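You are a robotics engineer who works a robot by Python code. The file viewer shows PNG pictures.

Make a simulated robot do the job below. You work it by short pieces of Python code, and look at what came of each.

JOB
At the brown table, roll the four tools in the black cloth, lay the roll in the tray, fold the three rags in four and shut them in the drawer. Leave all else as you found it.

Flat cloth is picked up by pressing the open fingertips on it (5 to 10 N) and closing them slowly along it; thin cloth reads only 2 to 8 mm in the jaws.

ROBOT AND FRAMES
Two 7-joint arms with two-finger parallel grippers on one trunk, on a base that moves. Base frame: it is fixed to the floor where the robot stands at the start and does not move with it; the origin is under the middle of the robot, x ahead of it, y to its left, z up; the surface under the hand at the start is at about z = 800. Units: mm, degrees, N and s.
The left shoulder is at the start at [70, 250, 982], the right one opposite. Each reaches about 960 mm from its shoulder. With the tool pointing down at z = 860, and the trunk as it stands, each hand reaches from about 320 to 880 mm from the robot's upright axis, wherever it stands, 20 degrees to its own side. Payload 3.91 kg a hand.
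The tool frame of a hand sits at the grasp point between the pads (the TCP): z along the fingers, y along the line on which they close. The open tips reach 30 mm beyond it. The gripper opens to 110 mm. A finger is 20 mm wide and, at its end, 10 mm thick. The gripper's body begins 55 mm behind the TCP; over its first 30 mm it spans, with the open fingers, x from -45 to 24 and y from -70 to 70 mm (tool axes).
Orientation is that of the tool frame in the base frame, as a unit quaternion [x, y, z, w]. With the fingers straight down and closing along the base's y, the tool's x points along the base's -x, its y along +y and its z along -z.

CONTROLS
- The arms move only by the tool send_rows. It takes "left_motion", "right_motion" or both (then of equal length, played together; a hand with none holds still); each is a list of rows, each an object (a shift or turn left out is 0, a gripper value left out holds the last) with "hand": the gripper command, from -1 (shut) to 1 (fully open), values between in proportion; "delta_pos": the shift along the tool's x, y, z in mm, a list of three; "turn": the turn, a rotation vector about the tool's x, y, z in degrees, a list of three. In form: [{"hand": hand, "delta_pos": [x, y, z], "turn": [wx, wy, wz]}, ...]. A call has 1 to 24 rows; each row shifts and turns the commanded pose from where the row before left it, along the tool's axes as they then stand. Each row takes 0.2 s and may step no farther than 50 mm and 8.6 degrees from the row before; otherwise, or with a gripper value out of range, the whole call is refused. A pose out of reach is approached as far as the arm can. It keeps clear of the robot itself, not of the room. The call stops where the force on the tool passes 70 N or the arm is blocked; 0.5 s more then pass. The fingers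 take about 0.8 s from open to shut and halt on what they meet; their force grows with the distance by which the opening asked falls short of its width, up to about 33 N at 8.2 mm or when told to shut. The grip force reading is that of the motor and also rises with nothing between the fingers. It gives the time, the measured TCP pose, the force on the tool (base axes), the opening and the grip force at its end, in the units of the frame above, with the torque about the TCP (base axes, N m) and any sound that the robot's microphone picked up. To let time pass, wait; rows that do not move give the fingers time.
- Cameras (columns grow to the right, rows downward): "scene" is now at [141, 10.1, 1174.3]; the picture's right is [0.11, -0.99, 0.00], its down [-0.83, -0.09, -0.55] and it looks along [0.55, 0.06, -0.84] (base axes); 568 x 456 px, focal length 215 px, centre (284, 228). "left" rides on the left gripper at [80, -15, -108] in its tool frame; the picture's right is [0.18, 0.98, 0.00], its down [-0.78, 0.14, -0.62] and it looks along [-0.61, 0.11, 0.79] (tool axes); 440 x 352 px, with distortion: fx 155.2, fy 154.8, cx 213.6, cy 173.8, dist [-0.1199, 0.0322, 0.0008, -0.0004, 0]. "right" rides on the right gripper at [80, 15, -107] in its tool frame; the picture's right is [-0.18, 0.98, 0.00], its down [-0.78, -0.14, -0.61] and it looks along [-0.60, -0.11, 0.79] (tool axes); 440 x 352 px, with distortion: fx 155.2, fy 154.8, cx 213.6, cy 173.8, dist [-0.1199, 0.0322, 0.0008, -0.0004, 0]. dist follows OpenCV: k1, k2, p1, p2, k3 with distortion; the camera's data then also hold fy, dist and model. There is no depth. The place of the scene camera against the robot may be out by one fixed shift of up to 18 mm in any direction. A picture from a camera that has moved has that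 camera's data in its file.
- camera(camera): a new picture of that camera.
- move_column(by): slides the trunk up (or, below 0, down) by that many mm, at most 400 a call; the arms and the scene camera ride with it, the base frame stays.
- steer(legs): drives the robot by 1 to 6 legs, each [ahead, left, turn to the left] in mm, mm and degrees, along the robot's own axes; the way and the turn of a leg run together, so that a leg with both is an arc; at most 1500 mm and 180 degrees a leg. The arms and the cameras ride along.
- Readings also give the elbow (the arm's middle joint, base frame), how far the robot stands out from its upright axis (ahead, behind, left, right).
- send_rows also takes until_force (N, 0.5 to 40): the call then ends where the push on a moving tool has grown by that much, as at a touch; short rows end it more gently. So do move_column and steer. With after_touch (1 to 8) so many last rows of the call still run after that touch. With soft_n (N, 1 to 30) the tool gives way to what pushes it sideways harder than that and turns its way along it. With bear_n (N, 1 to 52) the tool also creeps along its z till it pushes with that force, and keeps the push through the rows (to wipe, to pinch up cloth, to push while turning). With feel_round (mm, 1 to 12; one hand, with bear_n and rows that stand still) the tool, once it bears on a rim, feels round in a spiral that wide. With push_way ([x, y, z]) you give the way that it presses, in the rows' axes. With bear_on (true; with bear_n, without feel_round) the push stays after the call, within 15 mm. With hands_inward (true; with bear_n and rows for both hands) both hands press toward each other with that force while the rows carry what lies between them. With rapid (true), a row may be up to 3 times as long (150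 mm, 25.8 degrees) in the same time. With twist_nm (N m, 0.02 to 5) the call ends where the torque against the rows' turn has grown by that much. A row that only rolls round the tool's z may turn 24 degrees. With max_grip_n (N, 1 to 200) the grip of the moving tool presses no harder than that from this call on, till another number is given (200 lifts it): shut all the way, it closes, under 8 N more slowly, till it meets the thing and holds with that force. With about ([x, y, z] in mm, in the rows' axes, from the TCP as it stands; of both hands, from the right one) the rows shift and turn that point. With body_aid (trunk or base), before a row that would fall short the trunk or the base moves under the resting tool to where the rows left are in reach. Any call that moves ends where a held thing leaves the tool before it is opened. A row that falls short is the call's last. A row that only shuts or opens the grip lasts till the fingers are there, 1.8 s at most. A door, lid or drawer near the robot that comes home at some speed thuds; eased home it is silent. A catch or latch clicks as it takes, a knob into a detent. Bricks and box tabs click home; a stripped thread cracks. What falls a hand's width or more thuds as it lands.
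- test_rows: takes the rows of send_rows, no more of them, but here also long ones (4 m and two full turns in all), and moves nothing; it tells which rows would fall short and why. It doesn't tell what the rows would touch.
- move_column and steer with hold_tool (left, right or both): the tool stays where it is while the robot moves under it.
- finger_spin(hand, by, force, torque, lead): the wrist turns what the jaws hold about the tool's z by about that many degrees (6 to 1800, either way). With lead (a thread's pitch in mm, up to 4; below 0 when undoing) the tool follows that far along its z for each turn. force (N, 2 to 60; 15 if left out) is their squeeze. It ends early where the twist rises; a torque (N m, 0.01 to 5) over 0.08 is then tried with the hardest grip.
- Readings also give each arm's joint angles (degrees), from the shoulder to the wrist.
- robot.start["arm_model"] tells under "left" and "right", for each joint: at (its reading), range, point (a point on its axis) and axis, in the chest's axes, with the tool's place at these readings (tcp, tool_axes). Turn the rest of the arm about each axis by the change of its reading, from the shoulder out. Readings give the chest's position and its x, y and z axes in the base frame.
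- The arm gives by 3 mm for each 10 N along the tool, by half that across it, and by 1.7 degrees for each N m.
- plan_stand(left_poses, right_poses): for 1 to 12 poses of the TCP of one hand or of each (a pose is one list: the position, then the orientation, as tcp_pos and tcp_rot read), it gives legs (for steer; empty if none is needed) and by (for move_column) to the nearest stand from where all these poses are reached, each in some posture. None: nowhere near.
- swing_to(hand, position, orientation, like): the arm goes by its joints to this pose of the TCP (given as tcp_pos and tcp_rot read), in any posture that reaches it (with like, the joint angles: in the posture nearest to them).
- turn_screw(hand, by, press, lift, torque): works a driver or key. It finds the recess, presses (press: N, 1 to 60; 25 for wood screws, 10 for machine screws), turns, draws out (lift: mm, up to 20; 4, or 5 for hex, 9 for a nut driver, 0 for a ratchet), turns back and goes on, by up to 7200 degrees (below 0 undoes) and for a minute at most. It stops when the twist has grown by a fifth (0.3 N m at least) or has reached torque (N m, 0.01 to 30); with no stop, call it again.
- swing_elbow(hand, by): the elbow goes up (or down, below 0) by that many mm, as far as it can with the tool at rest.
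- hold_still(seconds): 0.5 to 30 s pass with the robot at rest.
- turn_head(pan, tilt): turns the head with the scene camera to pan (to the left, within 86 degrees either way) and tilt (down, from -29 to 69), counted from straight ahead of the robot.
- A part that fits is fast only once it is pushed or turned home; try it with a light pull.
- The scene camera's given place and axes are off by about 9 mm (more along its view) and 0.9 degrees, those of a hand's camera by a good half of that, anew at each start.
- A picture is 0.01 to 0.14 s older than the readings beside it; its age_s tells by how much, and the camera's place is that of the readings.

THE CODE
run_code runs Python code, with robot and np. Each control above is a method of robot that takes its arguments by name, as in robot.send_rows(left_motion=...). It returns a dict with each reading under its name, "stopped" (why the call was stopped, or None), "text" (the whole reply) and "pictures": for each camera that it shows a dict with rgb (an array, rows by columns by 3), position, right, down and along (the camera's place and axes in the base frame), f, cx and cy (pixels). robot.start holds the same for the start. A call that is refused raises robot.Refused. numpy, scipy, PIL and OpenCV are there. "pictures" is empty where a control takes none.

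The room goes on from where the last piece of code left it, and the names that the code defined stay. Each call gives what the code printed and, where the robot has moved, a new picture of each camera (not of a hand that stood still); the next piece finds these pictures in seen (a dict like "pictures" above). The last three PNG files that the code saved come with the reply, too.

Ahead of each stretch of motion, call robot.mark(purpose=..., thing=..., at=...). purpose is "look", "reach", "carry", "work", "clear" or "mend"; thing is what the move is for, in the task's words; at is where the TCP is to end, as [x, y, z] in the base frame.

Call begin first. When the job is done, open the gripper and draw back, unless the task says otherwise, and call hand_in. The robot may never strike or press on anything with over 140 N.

Request:
begin()

```text
The code runs in /workdir/runs/start0.
time: 0.0
left_tcp_pos: [434.1, 246.9, 850.1]
left_tcp_rot: [-0.002, 1.0, 0.002, -0.003]
left_ft_force: [0.0, 0.0, 0.0]
left_ft_torque: [0.0, 0.0, 0.0]
left_grip_width: 110.0
left_gripper_force: 0.1
left_joint angles: [86.1, 58.8, -74.7, 129.2, 96.2, -100.8, 71.0]
left_elbow: [294.0, 582.1, 972.0]
right_tcp_pos: [400.6, -126.1, 840.6]
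right_tcp_rot: [0.001, 1.0, 0.001, -0.002]
right_ft_force: [0.0, 0.0, 0.0]
right_ft_torque: [0.0, 0.0, 0.0]
right_grip_width: 110.0
right_gripper_force: 0.1
right_joint angles: [89.0, 40.2, -79.6, 131.4, -84.0, 97.7, -88.4]
right_elbow: [388.0, -493.1, 980.0]
trunk travel left (down, up): [-417.0, 523.0]
robot x, y, heading: [-1.3, -0.2, -0.1]
stands out: [490.0, 290.0, 660.0, 570.0]
chest position: [3.5, 0.4, 981.5]
chest axes: [[1.0, 0.0, -0.0034], [0.0, 1.0, -0.0004], [0.0034, 0.0004, 1.0]]
head pan, tilt: [6.3, 56.5]
at 0 s; pictures: scene, right, left
```

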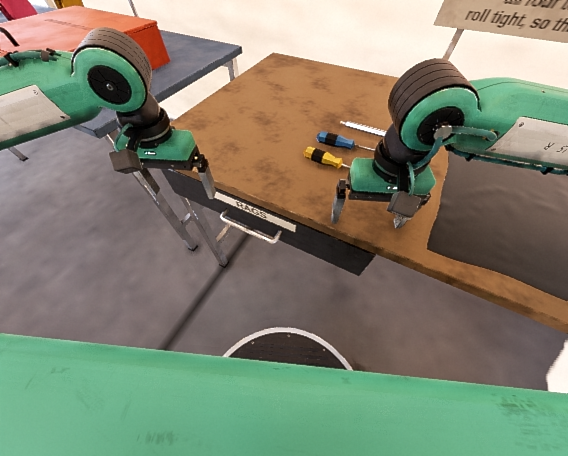

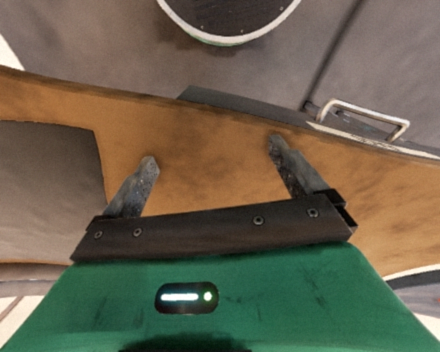

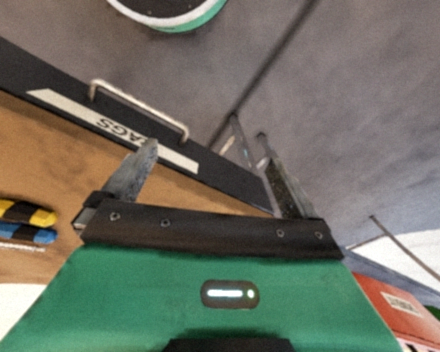

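```python
import json, os
from PIL import Image
import cv2
print(robot.start.keys())
for k,v in robot.start.items():
    if k not in ('pictures','text'): print(k, v)
for c,p in robot.start['pictures'].items():
    print(c,{k:v for k,v in p.items() if k!='rgb'})
def save(p,name,s=2,crop=None):
    a=p['rgb'] if isinstance(p,dict) else p
    if crop: a=a[crop[1]:crop[3],crop[0]:crop[2]]
    Image.fromarray(np.asarray(a,np.uint8)).resize((a.shape[1]*s,a.shape[0]*s),Image.LANCZOS).save(name)
save(robot.start['pictures']['scene'],'a.png',2)
print(os.getcwd(), os.listdir('.'))
```

```text
dict_keys(['stopped', 'text', 'time', 'left_tcp_pos', 'left_tcp_rot', 'left_ft_force', 'left_ft_torque', 'left_grip_width', 'left_gripper_force', 'left_joint angles', 'left_elbow', 'right_tcp_pos', 'right_tcp_rot', 'right_ft_force', 'right_ft_torque', 'right_grip_width', 'right_gripper_force', 'right_joint angles', 'right_elbow', 'trunk travel left (down, up)', 'robot x, y, heading', 'stands out', 'chest position', 'chest axes', 'head pan, tilt', 'pictures', 'arm_model'])
stopped None
time 0.0
left_tcp_pos [434.1, 246.9, 850.1]
left_tcp_rot [-0.002, 1.0, 0.002, -0.003]
left_ft_force [0.0, 0.0, 0.0]
left_ft_torque [0.0, 0.0, 0.0]
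left_grip_width 110.0
left_gripper_force 0.1
left_joint angles [86.1, 58.8, -74.7, 129.2, 96.2, -100.8, 71.0]
left_elbow [294.0, 582.1, 972.0]
right_tcp_pos [400.6, -126.1, 840.6]
right_tcp_rot [0.001, 1.0, 0.001, -0.002]
right_ft_force [0.0, 0.0, 0.0]
right_ft_torque [0.0, 0.0, 0.0]
right_grip_width 110.0
right_gripper_force 0.1
right_joint angles [89.0, 40.2, -79.6, 131.4, -84.0, 97.7, -88.4]
right_elbow [388.0, -493.1, 980.0]
trunk travel left (down, up) [-417.0, 523.0]
robot x, y, heading [-1.3, -0.2, -0.1]
stands out [490.0, 290.0, 660.0, 570.0]
chest position [3.5, 0.4, 981.5]
chest axes [[1.0, 0.0, -0.0034], [0.0, 1.0, -0.0004], [0.0034, 0.0004, 1.0]]
head pan, tilt [6.3, 56.5]
arm_model {'left': {'at': [86.11, 58.81, -74.67, 129.25, 96.24, -100.84, 70.98], 'range': [[-66.0, 170.0], [-23.0, 147.0], [-147.0, 147.0], [2.0, 144.0], [-164.0, 164.0], [-115.0, 115.0], [-172.0, 172.0]], 'point': [[66.6, 174.0, 0.6], [66.6, 249.6, 0.7], [128.7, 352.2, -3.3], [290.2, 581.8, -8.3], [347.2, 478.8, 15.6], [428.6, 245.3, 61.9], [428.6, 245.5, 6.9]], 'axis': [[0.0, -1.0, -0.0004], [0.0644, -0.0004, 0.9979], [-0.5169, -0.8554, 0.033], [0.1636, -0.1365, -0.977], [-0.3238, 0.9281, -0.1839], [-0.9441, -0.3295, -0.0008], [0.0006, -0.0042, 1.0]], 'slides': [False, False, False, False, False, False, False], 'tcp': [428.5, 246.1, -128.1], 'tool_axes': [[-1.0, -0.0038, 0.0006], [-0.0038, 1.0, 0.0042], [-0.0006, 0.0042, -1.0]]}, 'right': {'at': [89.0, 40.25, -79.62, 131.44, -83.95, 97.7, -88.36], 'range': [[-66.0, 170.0], [-23.0, 147.0], [-147.0, 147.0], [2.0, 144.0], [-164.0, 164.0], [-115.0, 115.0], [-172.0, 172.0]], 'point': [[66.6, -174.8, 0.5], [66.6, -250.4, 0.4], [158.2, -328.0, -0.9], [384.7, -493.9, -0.5], [401.4, -376.4, 17.7], [394.7, -127.2, 51.9], [394.7, -127.1, -3.1]], 'axis':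 [[0.0, -1.0, -0.0004], [-0.014, 0.0004, -0.9999], [0.7632, -0.6461, -0.011], [-0.1026, -0.1379, 0.9851], [-0.0267, 0.9904, 0.1359], [-0.9996, -0.0269, -0.0009], [0.0008, 0.0019, -1.0]], 'slides': [False, False, False, False, False, False, False], 'tcp': [394.8, -126.8, -138.1], 'tool_axes': [[-1.0, 0.0018, -0.0008], [0.0017, 1.0, 0.0019], [0.0008, 0.0019, -1.0]]}}
scene {'position': array([ 141. ,   10.1, 1174.3]), 'right': array([ 1.092e-01, -9.940e-01,  1.000e-04]), 'down': array([-0.8304, -0.0913, -0.5497]), 'along': array([ 0.5464,  0.06  , -0.8354]), 'f': 215.2, 'cx': 284.0, 'cy': 228.0, 'age_s': 0.044}
right {'position': array([ 320.9, -111.7,  948.1]), 'right': array([ 1.805e-01,  9.836e-01, -3.000e-04]), 'down': array([ 0.7792, -0.1429,  0.6104]), 'along': array([ 0.6003, -0.1104, -0.7922]), 'f': 155.2, 'cx': 213.6, 'cy': 173.8, 'fy': 154.8, 'dist': array([-0.1199,  0.0322,  0.0008, -0.0004,  0.    ]), 'model': 'radial', 'age_s': 0.04}
left {'position': array([355. , 230.9, 958.8]), 'right': array([-0.1814,  0.9834,  0.0043]), 'down': array([0.7799, 0.1411, 0.6098]), 'along': array([ 0.5991,  0.114 , -0.7926]), 'f': 155.2, 'cx': 213.6, 'cy': 173.8, 'fy': 154.8, 'dist': array([-0.1199,  0.0322,  0.0008, -0.0004,  0.    ]), 'model': 'radial', 'age_s': 0.038}
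/workdir/runs/start0 ['now.json', '.link', '.new', 'a.png', '.mark', '.shown', 'printed.txt', 'pics']
at 0 s; pictures: a.png
```

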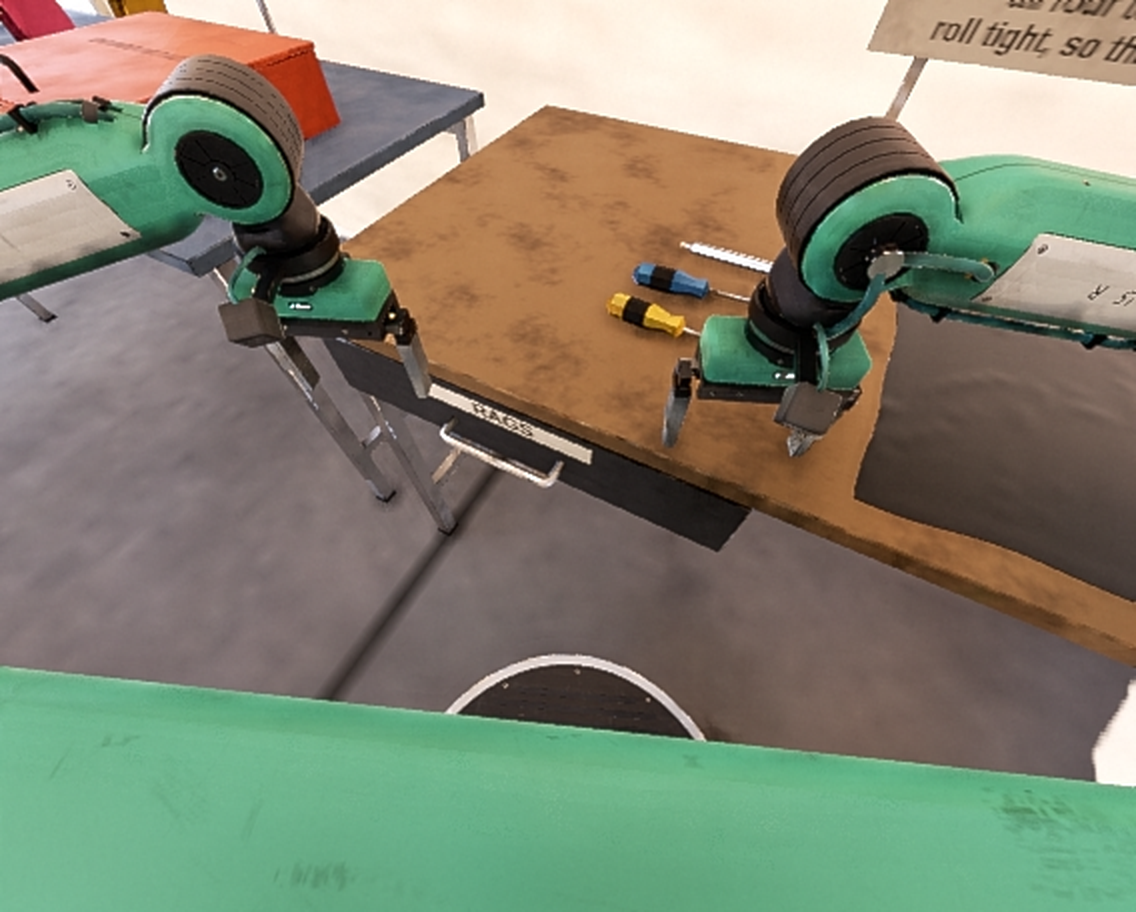

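```python
robot.mark(purpose="look", thing="the brown table and its sign", at=[400,-126,840])
r=robot.turn_head(pan=-32,tilt=22)
print(r['text'])
p=robot.camera(camera='scene')['pictures']['scene']
P1=p
save(p,'a.png',3)
```

```text
time: 1.4
left_tcp_pos: [434.1, 247.2, 850.3]
left_tcp_rot: [-0.002, 1.0, 0.002, -0.004]
left_ft_force: [0.0, 0.0, 0.0]
left_ft_torque: [0.0, 0.0, 0.0]
left_grip_width: 110.0
left_gripper_force: 0.0
left_joint angles: [86.1, 58.9, -74.6, 129.2, 96.3, -100.8, 70.9]
left_elbow: [292.9, 582.0, 971.9]
right_tcp_pos: [400.5, -125.8, 840.9]
right_tcp_rot: [0.001, 1.0, 0.0, -0.003]
right_ft_force: [0.0, -0.2, -0.2]
right_ft_torque: [0.02, 0.0, 0.0]
right_grip_width: 110.0
right_gripper_force: 0.0
right_joint angles: [89.0, 40.2, -79.6, 131.4, -83.9, 97.7, -88.3]
right_elbow: [388.0, -493.1, 980.0]
trunk travel left (down, up): [-417.0, 523.0]
robot x, y, heading: [-1.3, -0.2, -0.1]
stands out: [490.0, 290.0, 660.0, 570.0]
chest position: [3.5, 0.4, 981.5]
chest axes: [[1.0, 0.0, -0.0034], [0.0, 1.0, -0.0004], [0.0034, 0.0004, 1.0]]
head pan, tilt: [-32.1, 22.1]
at 1 s; pictures: scene, a.png
```

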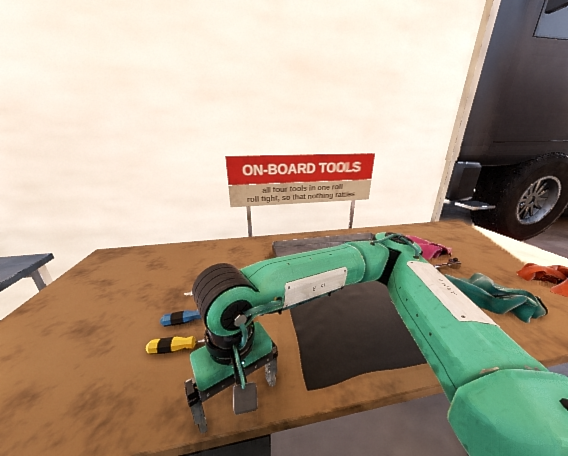

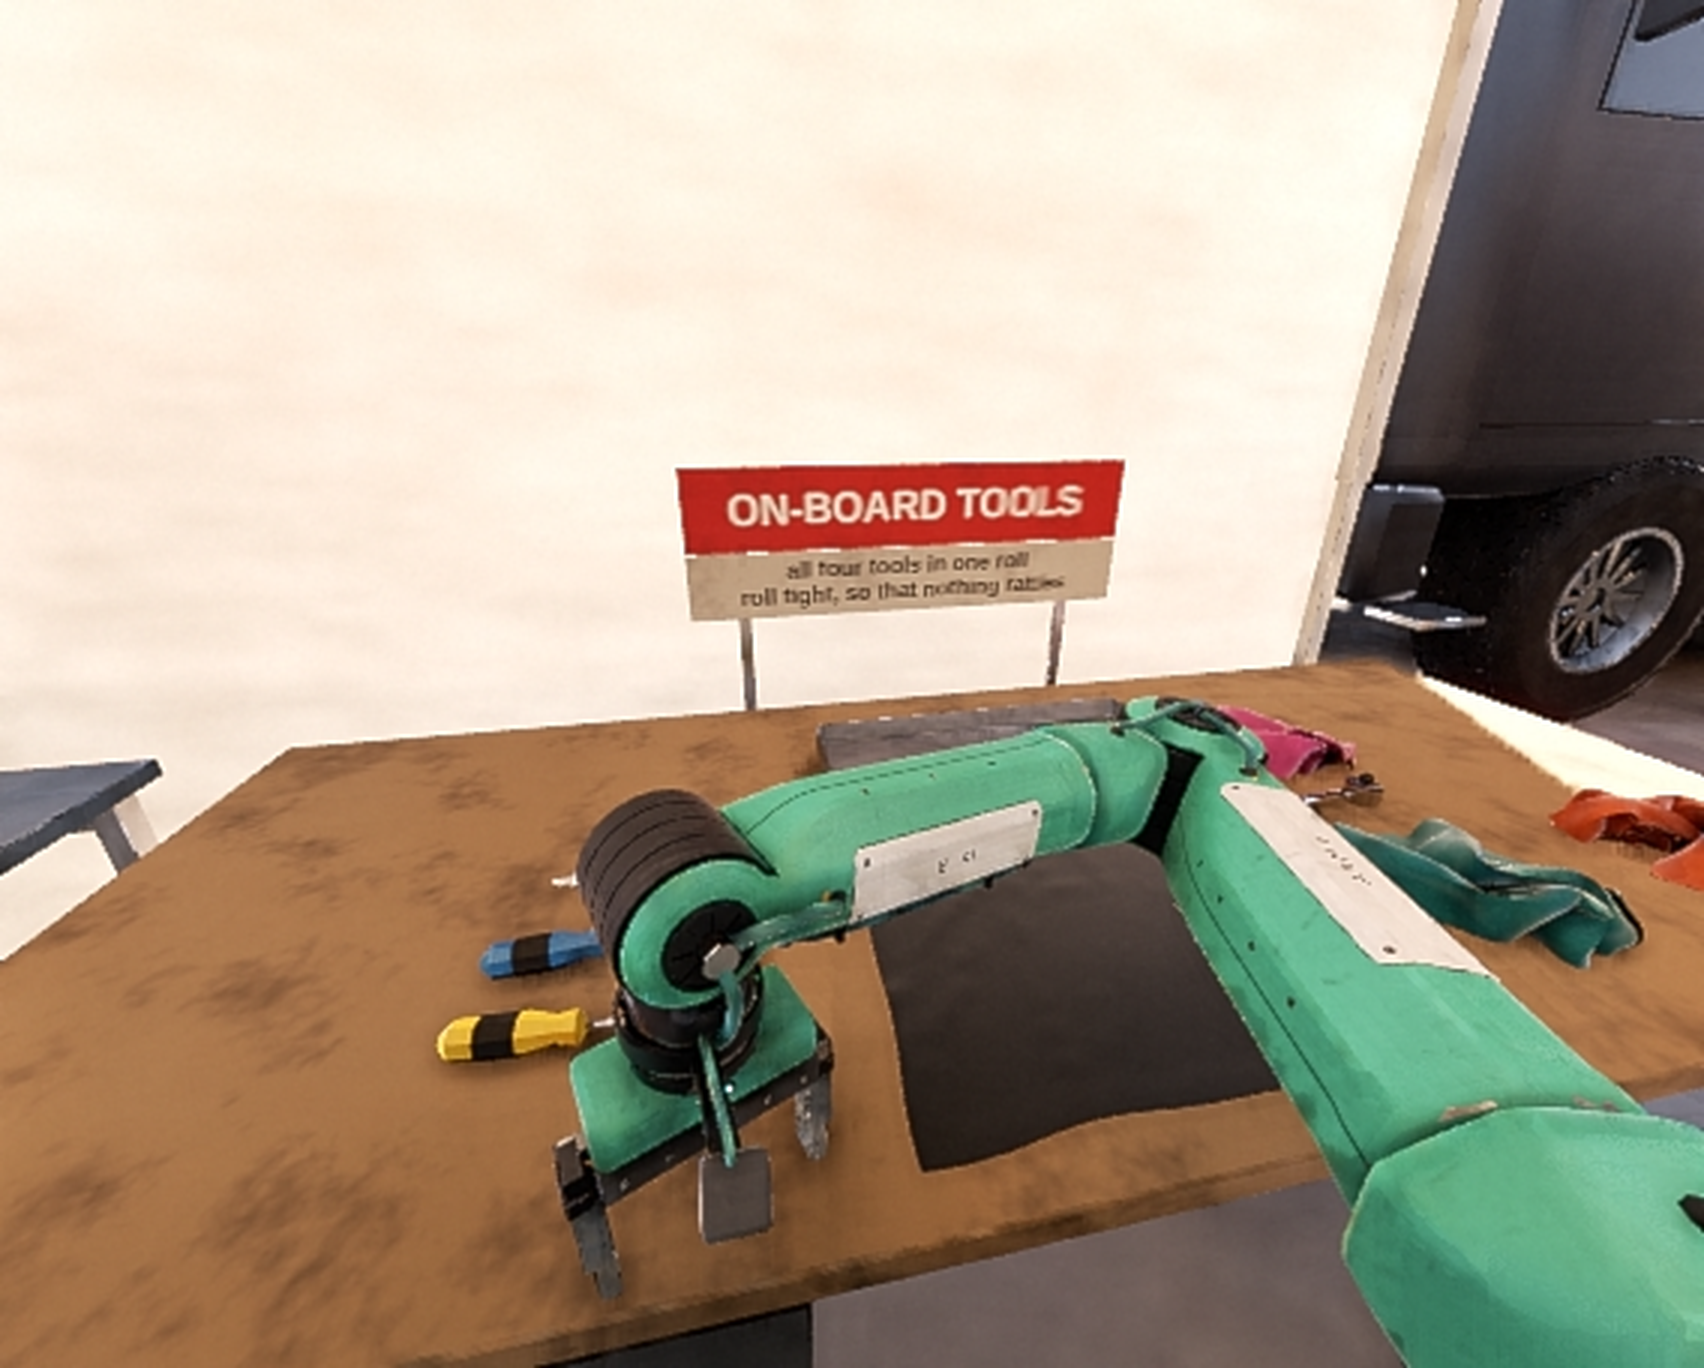

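```python
from scipy.spatial.transform import Rotation as Rot
np.set_printoptions(precision=1,suppress=True)
P0=robot.start['pictures']['scene']
def ray(p,u,v):
    if 'dist' in p and p['dist'] is not None:
        K=np.array([[p['f'],0,p['cx']],[0,p.get('fy',p['f']),p['cy']],[0,0,1.]])
        q=cv2.undistortPointsIter(np.array([[[u,v]]],float),K,np.array(p['dist'],float),None,None,(3,100,1e-9))[0,0]
        x,y=q
    else:
        x=(u-p['cx'])/p['f'];y=(v-p['cy'])/p['f']
    d=np.array(p['right'])*x+np.array(p['down'])*y+np.array(p['along'])
    return d/np.linalg.norm(d)
def bp(p,u,v,z=800):
    d=ray(p,u,v);o=np.array(p['position'],float)
    return o+d*(z-o[2])/d[2]
def proj(p,X):
    X=np.asarray(X,float)-np.array(p['position'])
    x=X@np.array(p['right']);y=X@np.array(p['down']);z=X@np.array(p['along'])
    x=x/z;y=y/z
    if 'dist' in p and p['dist'] is not None:
        k1,k2,p1,p2,k3=p['dist'];r2=x*x+y*y
        g=1+k1*r2+k2*r2*r2+k3*r2**3
        x,y=x*g+2*p1*x*y+p2*(r2+2*x*x), y*g+p1*(r2+2*y*y)+2*p2*x*y
    return np.stack([p['cx']+p['f']*x,p['cy']+p.get('fy',p['f'])*y],-1)
def tri(obs):
    A=np.zeros((3,3));b=np.zeros(3)
    for p,u,v in obs:
        d=ray(p,u,v);M=np.eye(3)-np.outer(d,d);A+=M;b+=M@np.array(p['position'])
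    return np.linalg.solve(A,b)
for n,(u,v) in dict(farleft=(547,106),edge1=(420,370),edge2=(750,497),edge3=(1136,648),clothNL=(856,498),cl2=(897,310),ylw=(610,303),blue=(634,272),file=(683,245),left2=(345,243)).items():
    print(n,bp(P0,u/2,v/2))
for n,(u,v) in dict(farleft=(290,748),farright=(1385,658),right2=(1560,790),edge=(600,1322),edge2=(1330,1157),clothNL=(922,1171),teal=(1500,900),mag=(1280,745),org=(1620,820),tray=(818,760),tool=(1370,790)).items():
    print(n,bp(P1,u/3,v/3))
print(P1['position'])
```

```text
farleft [1313.2  186.2  800. ]
edge1 [489.1 226.8 800. ]
edge2 [ 357.5 -145.5  800. ]
edge3 [ 251.9 -437.6  800. ]
clothNL [ 367.7 -248.4  800. ]
cl2 [ 666.8 -375.7  800. ]
ylw [639.4   7.4 800. ]
blue [713.4 -23.2 800. ]
file [791.  -96.3 800. ]
left2 [739.4 422.1 800. ]
farleft [1286.4  182.9  800. ]
farright [  621.4 -1616.8   800. ]
right2 [  281.1 -1218.9   800. ]
edge [385.5 -51.9 800. ]
edge2 [ 221.7 -469.1  800. ]
clothNL [ 354.4 -240.8  800. ]
teal [ 249.  -880.7  800. ]
mag [  536.9 -1042.6   800. ]
org [  222.3 -1185.7   800. ]
tray [ 854.3 -445.8  800. ]
tool [  410.7 -1010.3   800. ]
[ 157.   -63.9 1238.9]
at 1 s; pictures: none, as the robot has not moved
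```

```python
TH=np.radians(-19.6)
RT=Rot.from_euler('z',TH); RTm=RT.as_matrix()
def T2B(p): return RTm@np.asarray(p,float)
def B2T(p): return np.asarray(p,float)@RTm
S={}
def upd(r):
    for k,v in r.items():
        if k not in('pictures',): S[k]=v
    return r
upd(r)
def pos(h): return B2T(S[h+'_tcp_pos'])
def rot(h): return RT.inv()*Rot.from_quat(S[h+'_tcp_rot'])
DOWN=Rot.from_quat([0,1,0,0])
def ori(yaw=0,pitch=0,roll=0):
    # yaw about z; then world pitch about b (neg: fingers point ahead), world roll about a
    return Rot.from_euler('x',roll,degrees=True)*Rot.from_euler('y',pitch,degrees=True)*Rot.from_euler('z',yaw,degrees=True)*DOWN
def base():
    x,y,h=S['robot x, y, heading']; q=B2T([x,y,0]); return np.array([q[0],q[1],h-np.degrees(TH)])
def stat():
    for h in('left','right'):
        e=(rot(h)*DOWN.inv()).as_euler('zyx',degrees=True)
        print(h,'p',pos(h),'ypr',e,'w',S[h+'_grip_width'],'gf',S[h+'_gripper_force'],'F',B2T(S[h+'_ft_force']),'q',np.array(S[h+'_joint angles']).round(),'elb',B2T(S[h+'_elbow']).round())
    print('t',S['time'],'stopped',S['stopped'],'base',base(),'chest z',S['chest position'][2],'out',S['stands out'])
def leg_to(a,b,hd=0):
    c=base(); th=np.radians(hd-c[2]); h0=np.radians(c[2])
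    d=np.array([[np.cos(h0),np.sin(h0)],[-np.sin(h0),np.cos(h0)]])@np.array([a-c[0],b-c[1]])
    if abs(th)>1e-4:
        V=np.array([[np.sin(th)/th,-(1-np.cos(th))/th],[(1-np.cos(th))/th,np.sin(th)/th]]); d=np.linalg.solve(V,d)
    return [float(d[0]),float(d[1]),float(np.degrees(th))]
def mark(purpose,thing,at): robot.mark(purpose=purpose,thing=thing,at=[float(x) for x in T2B(at)])
def cam(c='scene'): return robot.camera(camera=c)['pictures'][c]
def bt(p,u,v,z=800): return B2T(bp(p,u,v,z))
mark('reach','the four tools',[480,-400,1090])
upd(robot.move_column(by=250))
upd(robot.steer(legs=[leg_to(40,-270,0)]))
stat()
```

```text
left p [ 474.7  -15.5 1100.7] ypr [0.8 0.5 0.3] w 110.0 gf 0.1 F [-0.2 -0.4  0.4] q [  86.   59.  -74.  129.   96. -101.   71.] elb [ 330.  319. 1222.]
right p [ 444.9 -389.  1090.5] ypr [0.5 0.4 0.1] w 110.0 gf 0.1 F [ 0.1 -0.1 -0.2] q [ 88.  40. -80. 132. -84.  98. -88.] elb [ 436. -755. 1230.]
t 7.5 stopped None base [  41.6 -266.6    0.7] chest z 1234.3 out [490.0, 290.0, 650.0, 570.0]
at 7 s; pictures: scene, right, left
```

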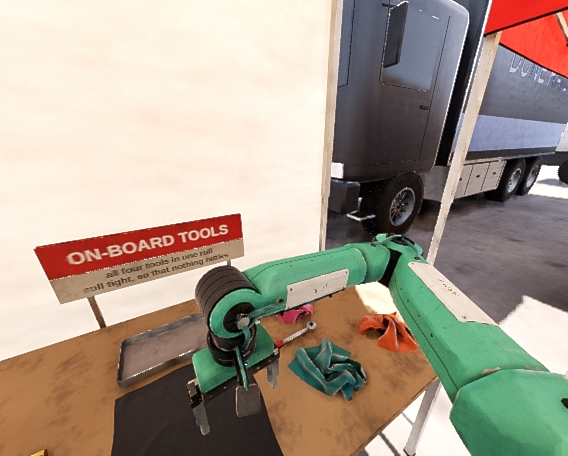

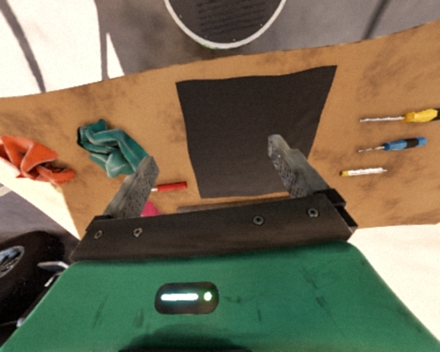

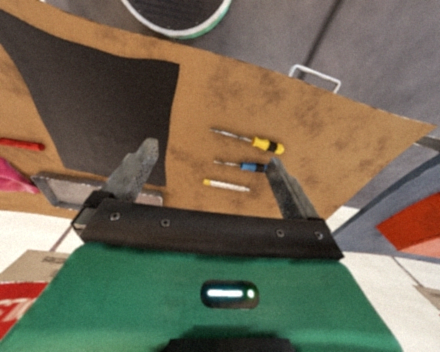

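```python
PA={k:v for k,v in seen.items()}
mark('look','the four tools and the black cloth',pos('right'))
upd(robot.turn_head(pan=0,tilt=52))
p=cam();P2=p
save(p,'a.png',3)
save(PA['left'],'b.png',4,(0,30,320,230))
save(PA['right'],'c.png',3,(0,30,440,240))
```

```text
at 9 s; pictures: scene, a.png, b.png, c.png
```

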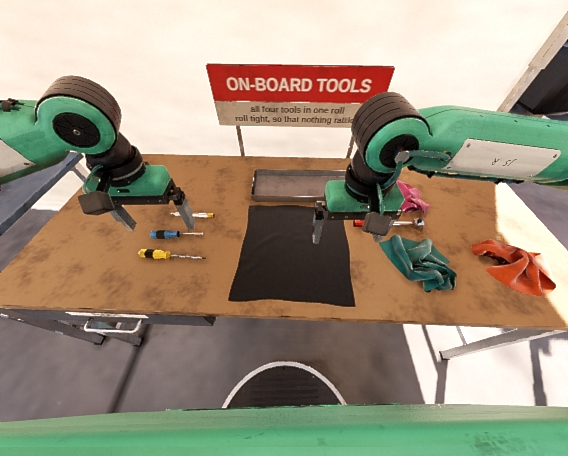

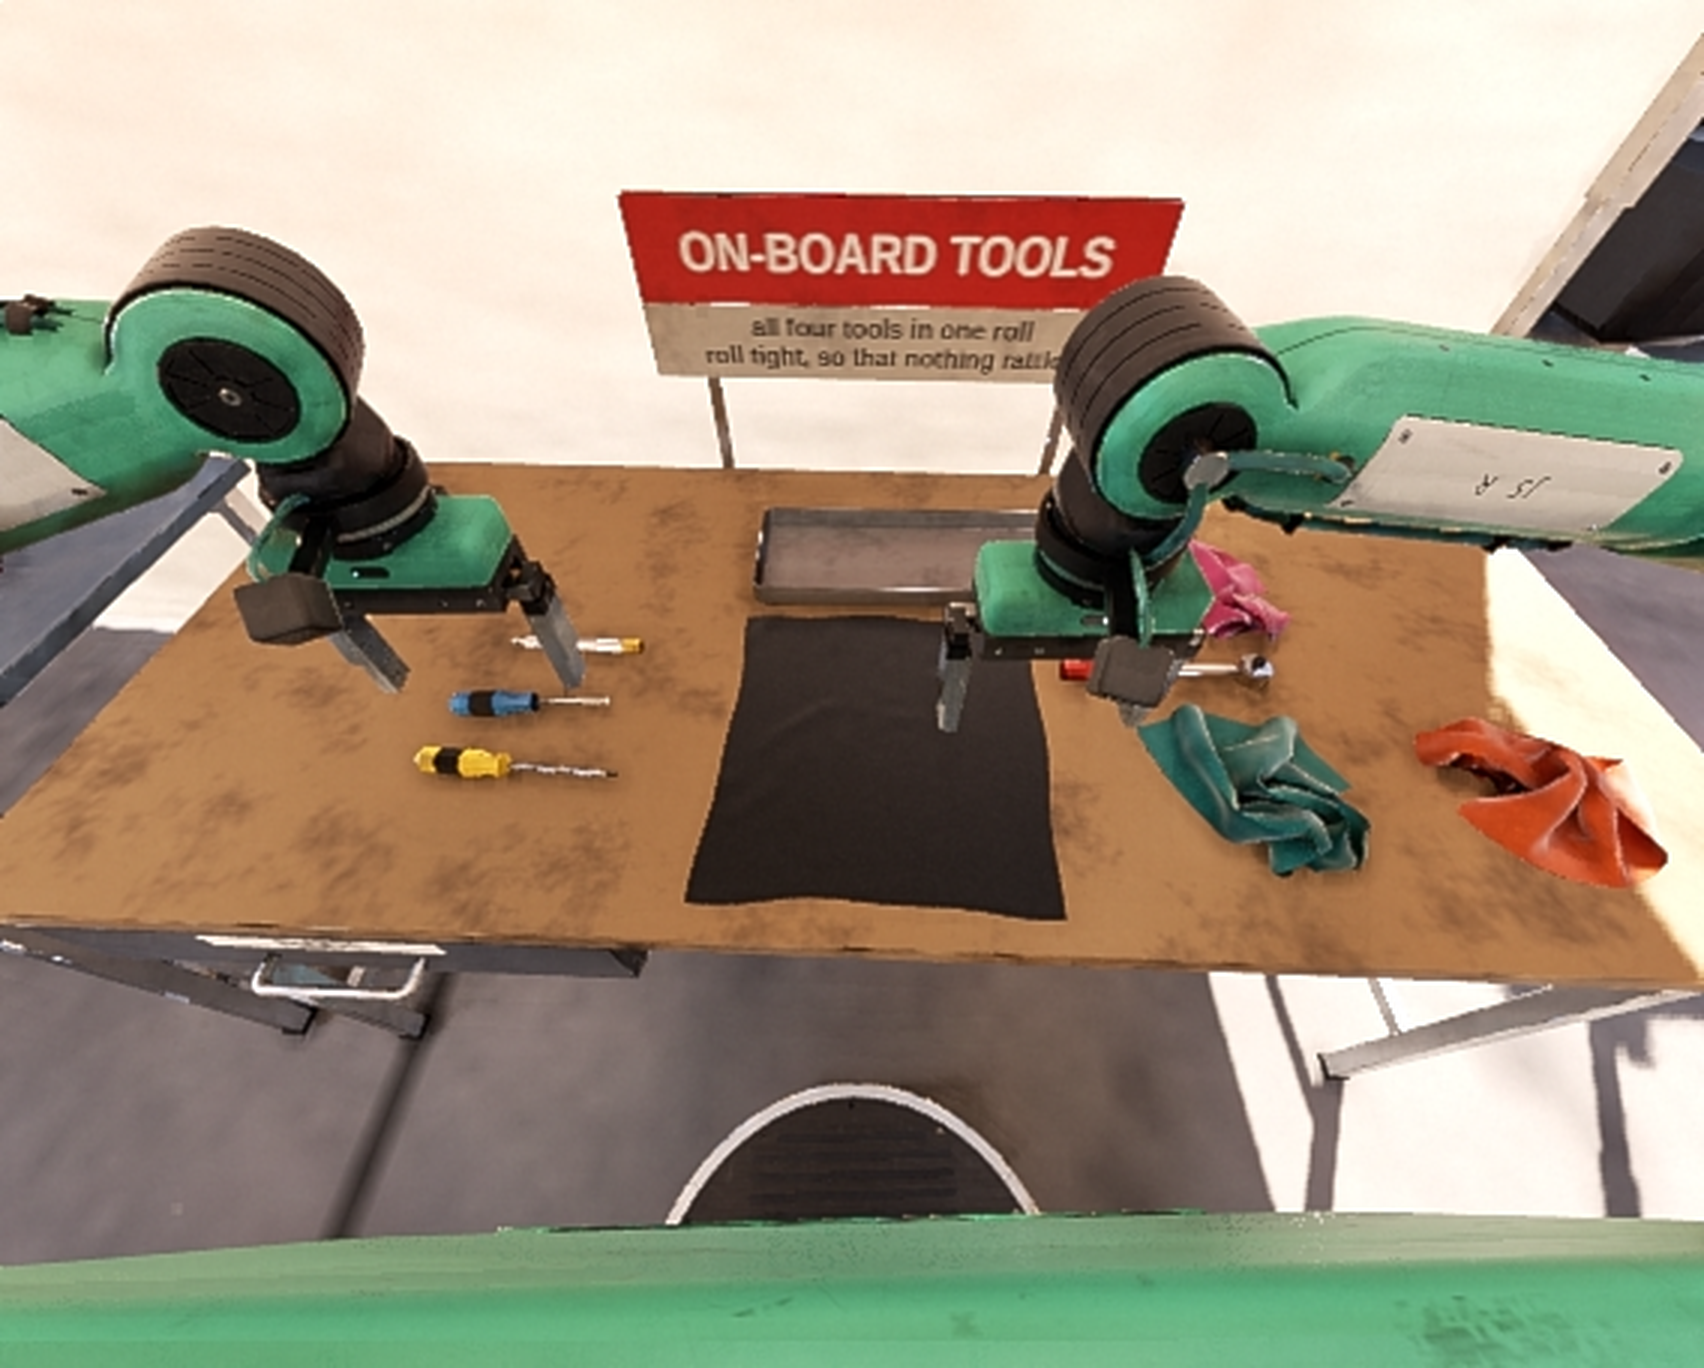

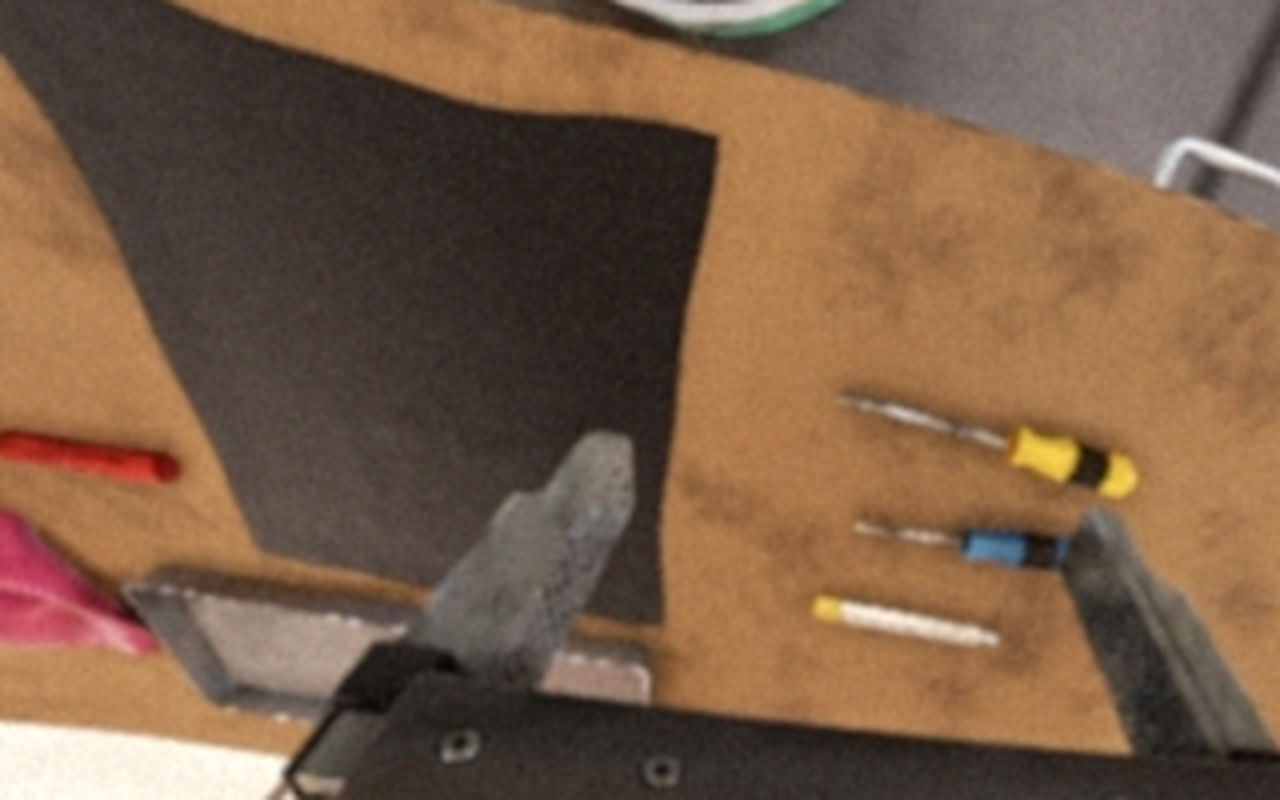

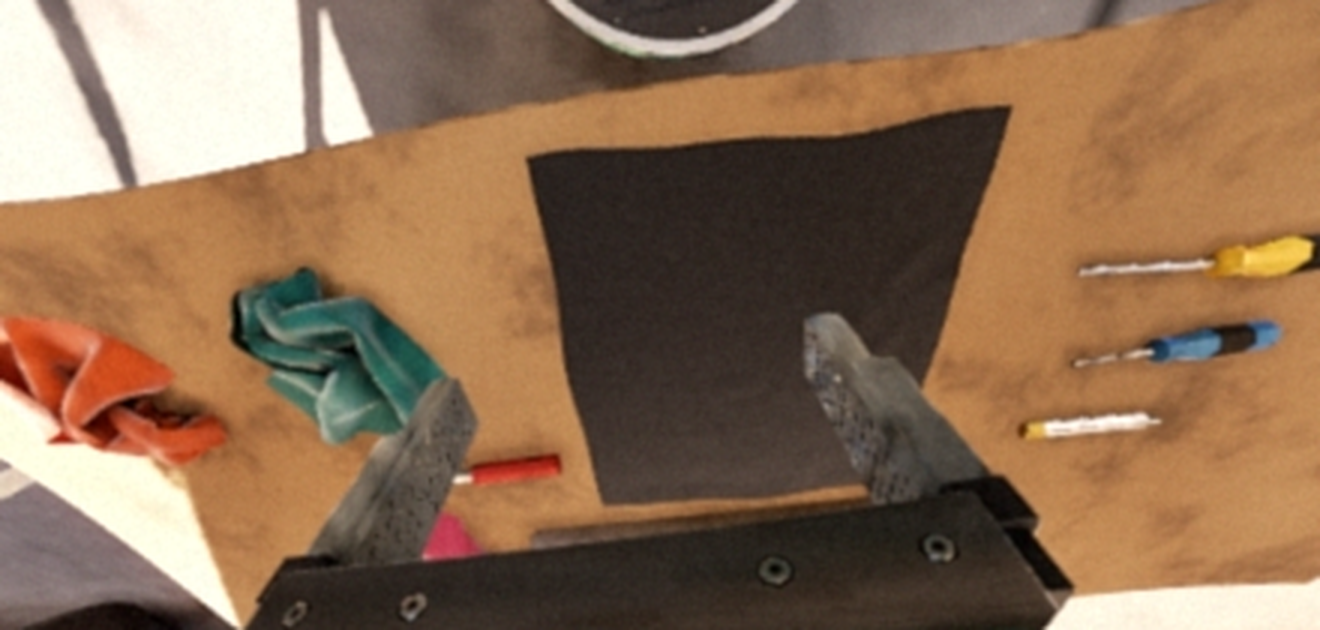

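```python
from PIL import ImageDraw
def top(p,name,a0,a1,b0,b1,z=800,res=1.0,grid=50,gam=1.0,marks=()):
    A=np.arange(a1,a0,-res);Bv=np.arange(b1,b0,-res)
    AA,BB=np.meshgrid(A,Bv,indexing='ij')
    X=np.stack([AA,BB,np.full_like(AA,z,dtype=float)],-1)@RTm.T
    uv=proj(p,X).astype(np.float32)
    im=cv2.remap(np.asarray(p['rgb'],np.uint8),uv[...,0],uv[...,1],cv2.INTER_CUBIC)
    if gam!=1: im=(255*(im/255.)**gam).astype(np.uint8)
    I=Image.fromarray(im);d=ImageDraw.Draw(I,'RGBA')
    if grid:
        for a in range(int(np.ceil(a0/grid))*grid,int(a1),grid):
            y=(a1-a)/res;d.line([(0,y),(I.width,y)],fill=(255,255,255,50));d.text((2,y),str(a),fill=(255,255,0,255))
        for b in range(int(np.ceil(b0/grid))*grid,int(b1),grid):
            x=(b1-b)/res;d.line([(x,0),(x,I.height)],fill=(255,255,255,50));d.text((x+1,2),str(b),fill=(255,255,0,255))
    for m in marks:
        x=(b1-m[1])/res;y=(a1-m[0])/res;d.ellipse([x-3,y-3,x+3,y+3],outline=(0,255,0,255))
    if name: I.save(name)
    return im
top(P2,'a.png',300,1200,-1350,450,res=1.1)
top(PA['left'],'b.png',300,1100,-800,450,res=1.0)
top(PA['right'],'c.png',300,1100,-1100,350,res=1.0)
print('clothNL',B2T(tri([(P2,686/3,902/3),(PA['left'],718/4,30+138/4),(PA['right'],1012/3,30+106/3)])))
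print('clothNL with P0,P1',B2T(tri([(P2,686/3,902/3),(P0,856/2,498/2),(P1,922/3,1171/3)])))
print('clothNR',B2T(tri([(P2,1067/3,919/3),(PA['right'],528/3,30+158/3)])))
print('ytip',B2T(tri([(P2,618/3,774/3),(PA['left'],843/4,30+398/4),(PA['right'],1080/3,30+272/3)])))
print('btip',B2T(tri([(P2,610/3,701/3),(PA['left'],855/4,30+527/4),(PA['right'],1075/3,30+363/3)])))
print('gauge',B2T(tri([(P2,643/3,646/3),(PA['left'],813/4,30+607/4),(PA['right'],1019/3,30+431/3)])))
print('red',B2T(tri([(P2,1060/3,669/3),(PA['left'],180/4,30+468/4),(PA['right'],561/3,30+464/3)])))
```

```text
clothNL [ 410.2 -101.9  804.9]
clothNL with P0,P1 [ 405.1 -102.1  822.9]
clothNR [ 388.6 -461.2  828.4]
ytip [546.6  -6.2 813.9]
btip [640.8  21.3 820.9]
gauge [737.5   4.5 806.5]
red [ 700.3 -522.7  802.4]
at 9 s; pictures: a.png, b.png, c.png
```

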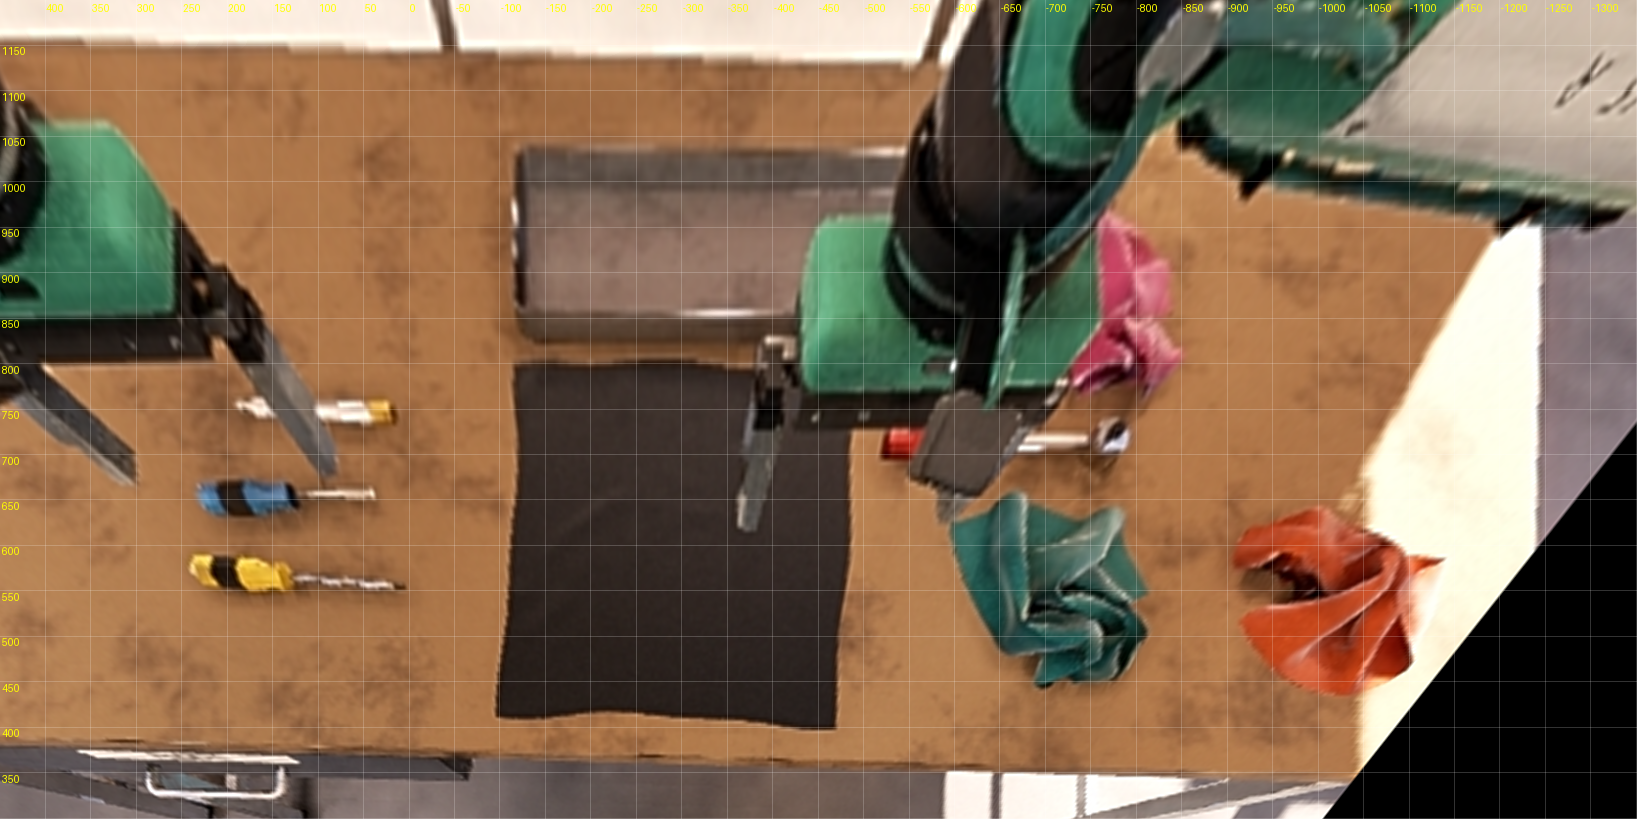

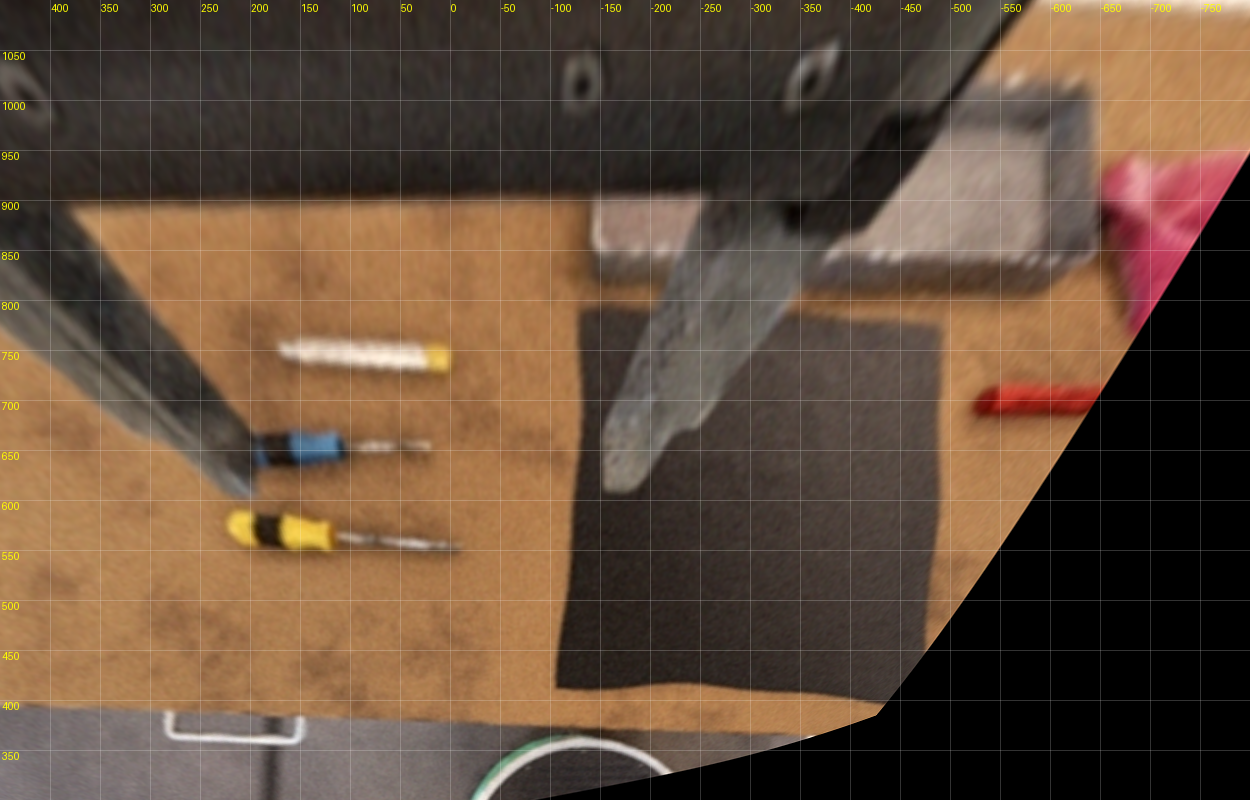

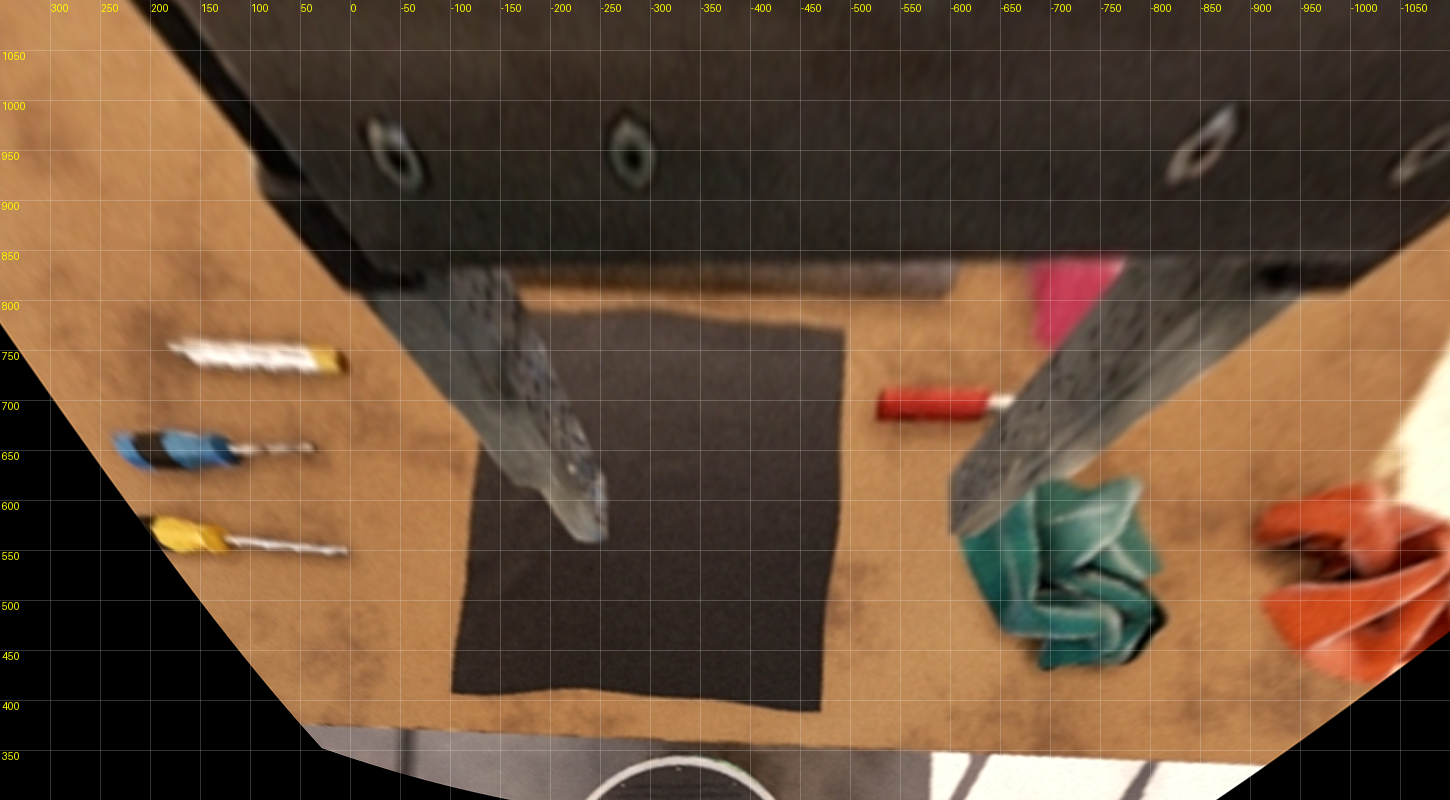

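```python
TH=np.radians(-21.9)
RT=Rot.from_euler('z',TH); RTm=RT.as_matrix()
from scipy.spatial.transform import Slerp
from scipy.ndimage import gaussian_filter1d
G={'left':1.0,'right':1.0}
def gw(w): return float(np.clip(w/55.-1,-1,1))
def dense(h,wps,start=None):
    p0,r0,g0=start if start else (pos(h),rot(h),G[h])
    Ps=[np.array(p0,float)];Rs=[r0];Gs=[g0]
    for w in wps:
        Ps.append(np.array(w[0],float) if w[0] is not None else Ps[-1])
        Rs.append(w[1] if len(w)>1 and w[1] is not None else Rs[-1])
        Gs.append(gw(w[2]) if len(w)>2 and w[2] is not None else Gs[-1])
    return Ps,Rs,Gs
def plan(L=None,R=None,v=40,w=7.8,sm=0.7,starts={},ease=True):
    """waypoints (pos,rot,width); returns sampled poses per hand; segments are synchronised if both have equally many"""
    D={h:dense(h,x,starts.get(h)) for h,x in(('left',L),('right',R)) if x}
    vv=lambda i: v[min(i,len(v)-1)] if hasattr(v,'__len__') else v
    dur={h:np.array([max(np.linalg.norm(P[i+1]-P[i])/vv(i),np.degrees((Q[i].inv()*Q[i+1]).magnitude())/w,abs(g[i+1]-g[i])/0.5,1e-3) for i in range(len(P)-1)]) for h,(P,Q,g) in D.items()}
    if len(D)==2 and len(dur['left'])==len(dur['right']):
        m=np.maximum(dur['left'],dur['right']);dur={h:m for h in D}
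    Tt=max(d.sum() for d in dur.values())
    n=max(1,int(np.ceil(Tt+(1.0 if ease and Tt>2 else 0))))
    out={}
    for h,(P,Q,g) in D.items():
        t=np.r_[0,np.cumsum(dur[h])];t=t/t[-1]
        if ease and Tt>2:
            sp=np.ones(n);sp[0]=sp[-1]=0.5;s=np.r_[0,np.cumsum(sp)];s/=s[-1]
        else: s=np.linspace(0,1,n+1)
        s=np.clip(s,0,1)
        P=np.array(P);X=np.stack([np.interp(s,t,P[:,k]) for k in range(3)],1)
        if sm and n>3 and len(P)>2:
            Y=X.copy();k=min(sm,1)*0.33
            Y[1:-1]=X[1:-1]*(1-2*k)+k*(X[:-2]+X[2:]);X=Y
        out[h]=(X,Slerp(t,Rot.concatenate(Q))(s),np.interp(s,t,g))
    return out
def torows(X,Q,g):
    rows=[]
    for i in range(len(X)-1):
        rows.append({'hand':float(g[i+1]),'delta_pos':[float(x) for x in Q[i].inv().apply(X[i+1]-X[i])],'turn':[float(x) for x in (Q[i].inv()*Q[i+1]).as_rotvec(degrees=True)]})
    return rows
LAST={}
def run(pl,tail=0,**kw):
    rows={h:torows(*x) for h,x in pl.items()}
    for h in rows: rows[h]+= [{'hand':rows[h][-1]['hand']}]*tail
    n=len(next(iter(rows.values())))
    k=int(np.ceil(n/24));m=int(np.ceil(n/k))
    for i in range(0,n,m):
        r=upd(robot.send_rows(**{h+'_motion':x[i:i+m] for h,x in rows.items()},**kw))
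        for h,x in rows.items(): G[h]=x[i:i+m][-1]['hand']
        LAST['r']=r
        extra=[l for l in r['text'].split('\n') if not any(l.startswith(s) for s in('time','left_','right_','trunk travel','robot x','stands out','chest','head pan'))]
        if extra: print(' | '.join(extra))
        if r['stopped']: print('STOPPED',r['stopped']);break
    return r
def go(L=None,R=None,v=40,w=7.8,sm=0.7,tail=0,ease=True,**kw): return run(plan(L,R,v,w,sm,ease=ease),tail,**kw)
def test(L=None,R=None):
    a={}
    for h,x in(('left',L),('right',R)):
        if x:
            P,Q,g=dense(h,x);a[h+'_motion']=torows(np.array(P),Q,g)
    r=robot.test_rows(**a);print(r['text'])
def grip(L=None,R=None,n=1,**kw):
    a={}
    for h,x in(('left',L),('right',R)):
        if x is not None:
            a[h+'_motion']=[{'hand':float(G[h]+(gw(x)-G[h])*(i+1)/n)} for i in range(n)];G[h]=gw(x)
    r=upd(robot.send_rows(**a,**kw));LAST['r']=r
    if r['stopped']: print('STOPPED',r['stopped'])
    return r
top(P2,'a.png',330,1100,-900,400,res=0.9,z=812)
top(PA['left'],'b.png',330,1100,-700,400,res=0.9,z=812)
top(PA['right'],'c.png',330,1100,-900,400,res=0.9,z=812)
stat()
test(L=[([550,190,900],ori(-90)),([550,190,832],None),([550,190,900],None),([540,-190,900],None),([540,-190,835],None)],R=[([720,-630,900],ori(-90)),([720,-630,832],None),([720,-630,900],None),([600,-400,900],None),([600,-400,835],None)])
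```

```text
left p [ 474.9    5.2 1100.4] ypr [3.3 0.5 0.2] w 110.0 gf 0.0 F [-0.1 -0.3  0.2] q [  86.   59.  -74.  129.   96. -101.   71.] elb [ 317.  333. 1222.]
right p [ 460.  -369.3 1090.3] ypr [ 2.8  0.3 -0.1] w 110.0 gf 0.0 F [-0.1 -0.1 -0.1] q [ 88.  40. -80. 132. -84.  98. -88.] elb [ 467. -737. 1230.]
t 8.8 stopped None base [  52.2 -264.5    3. ] chest z 1234.1 out [490.0, 290.0, 660.0, 570.0]
every row is in reach
at 9 s; pictures: scene, a.png, b.png, c.png
```

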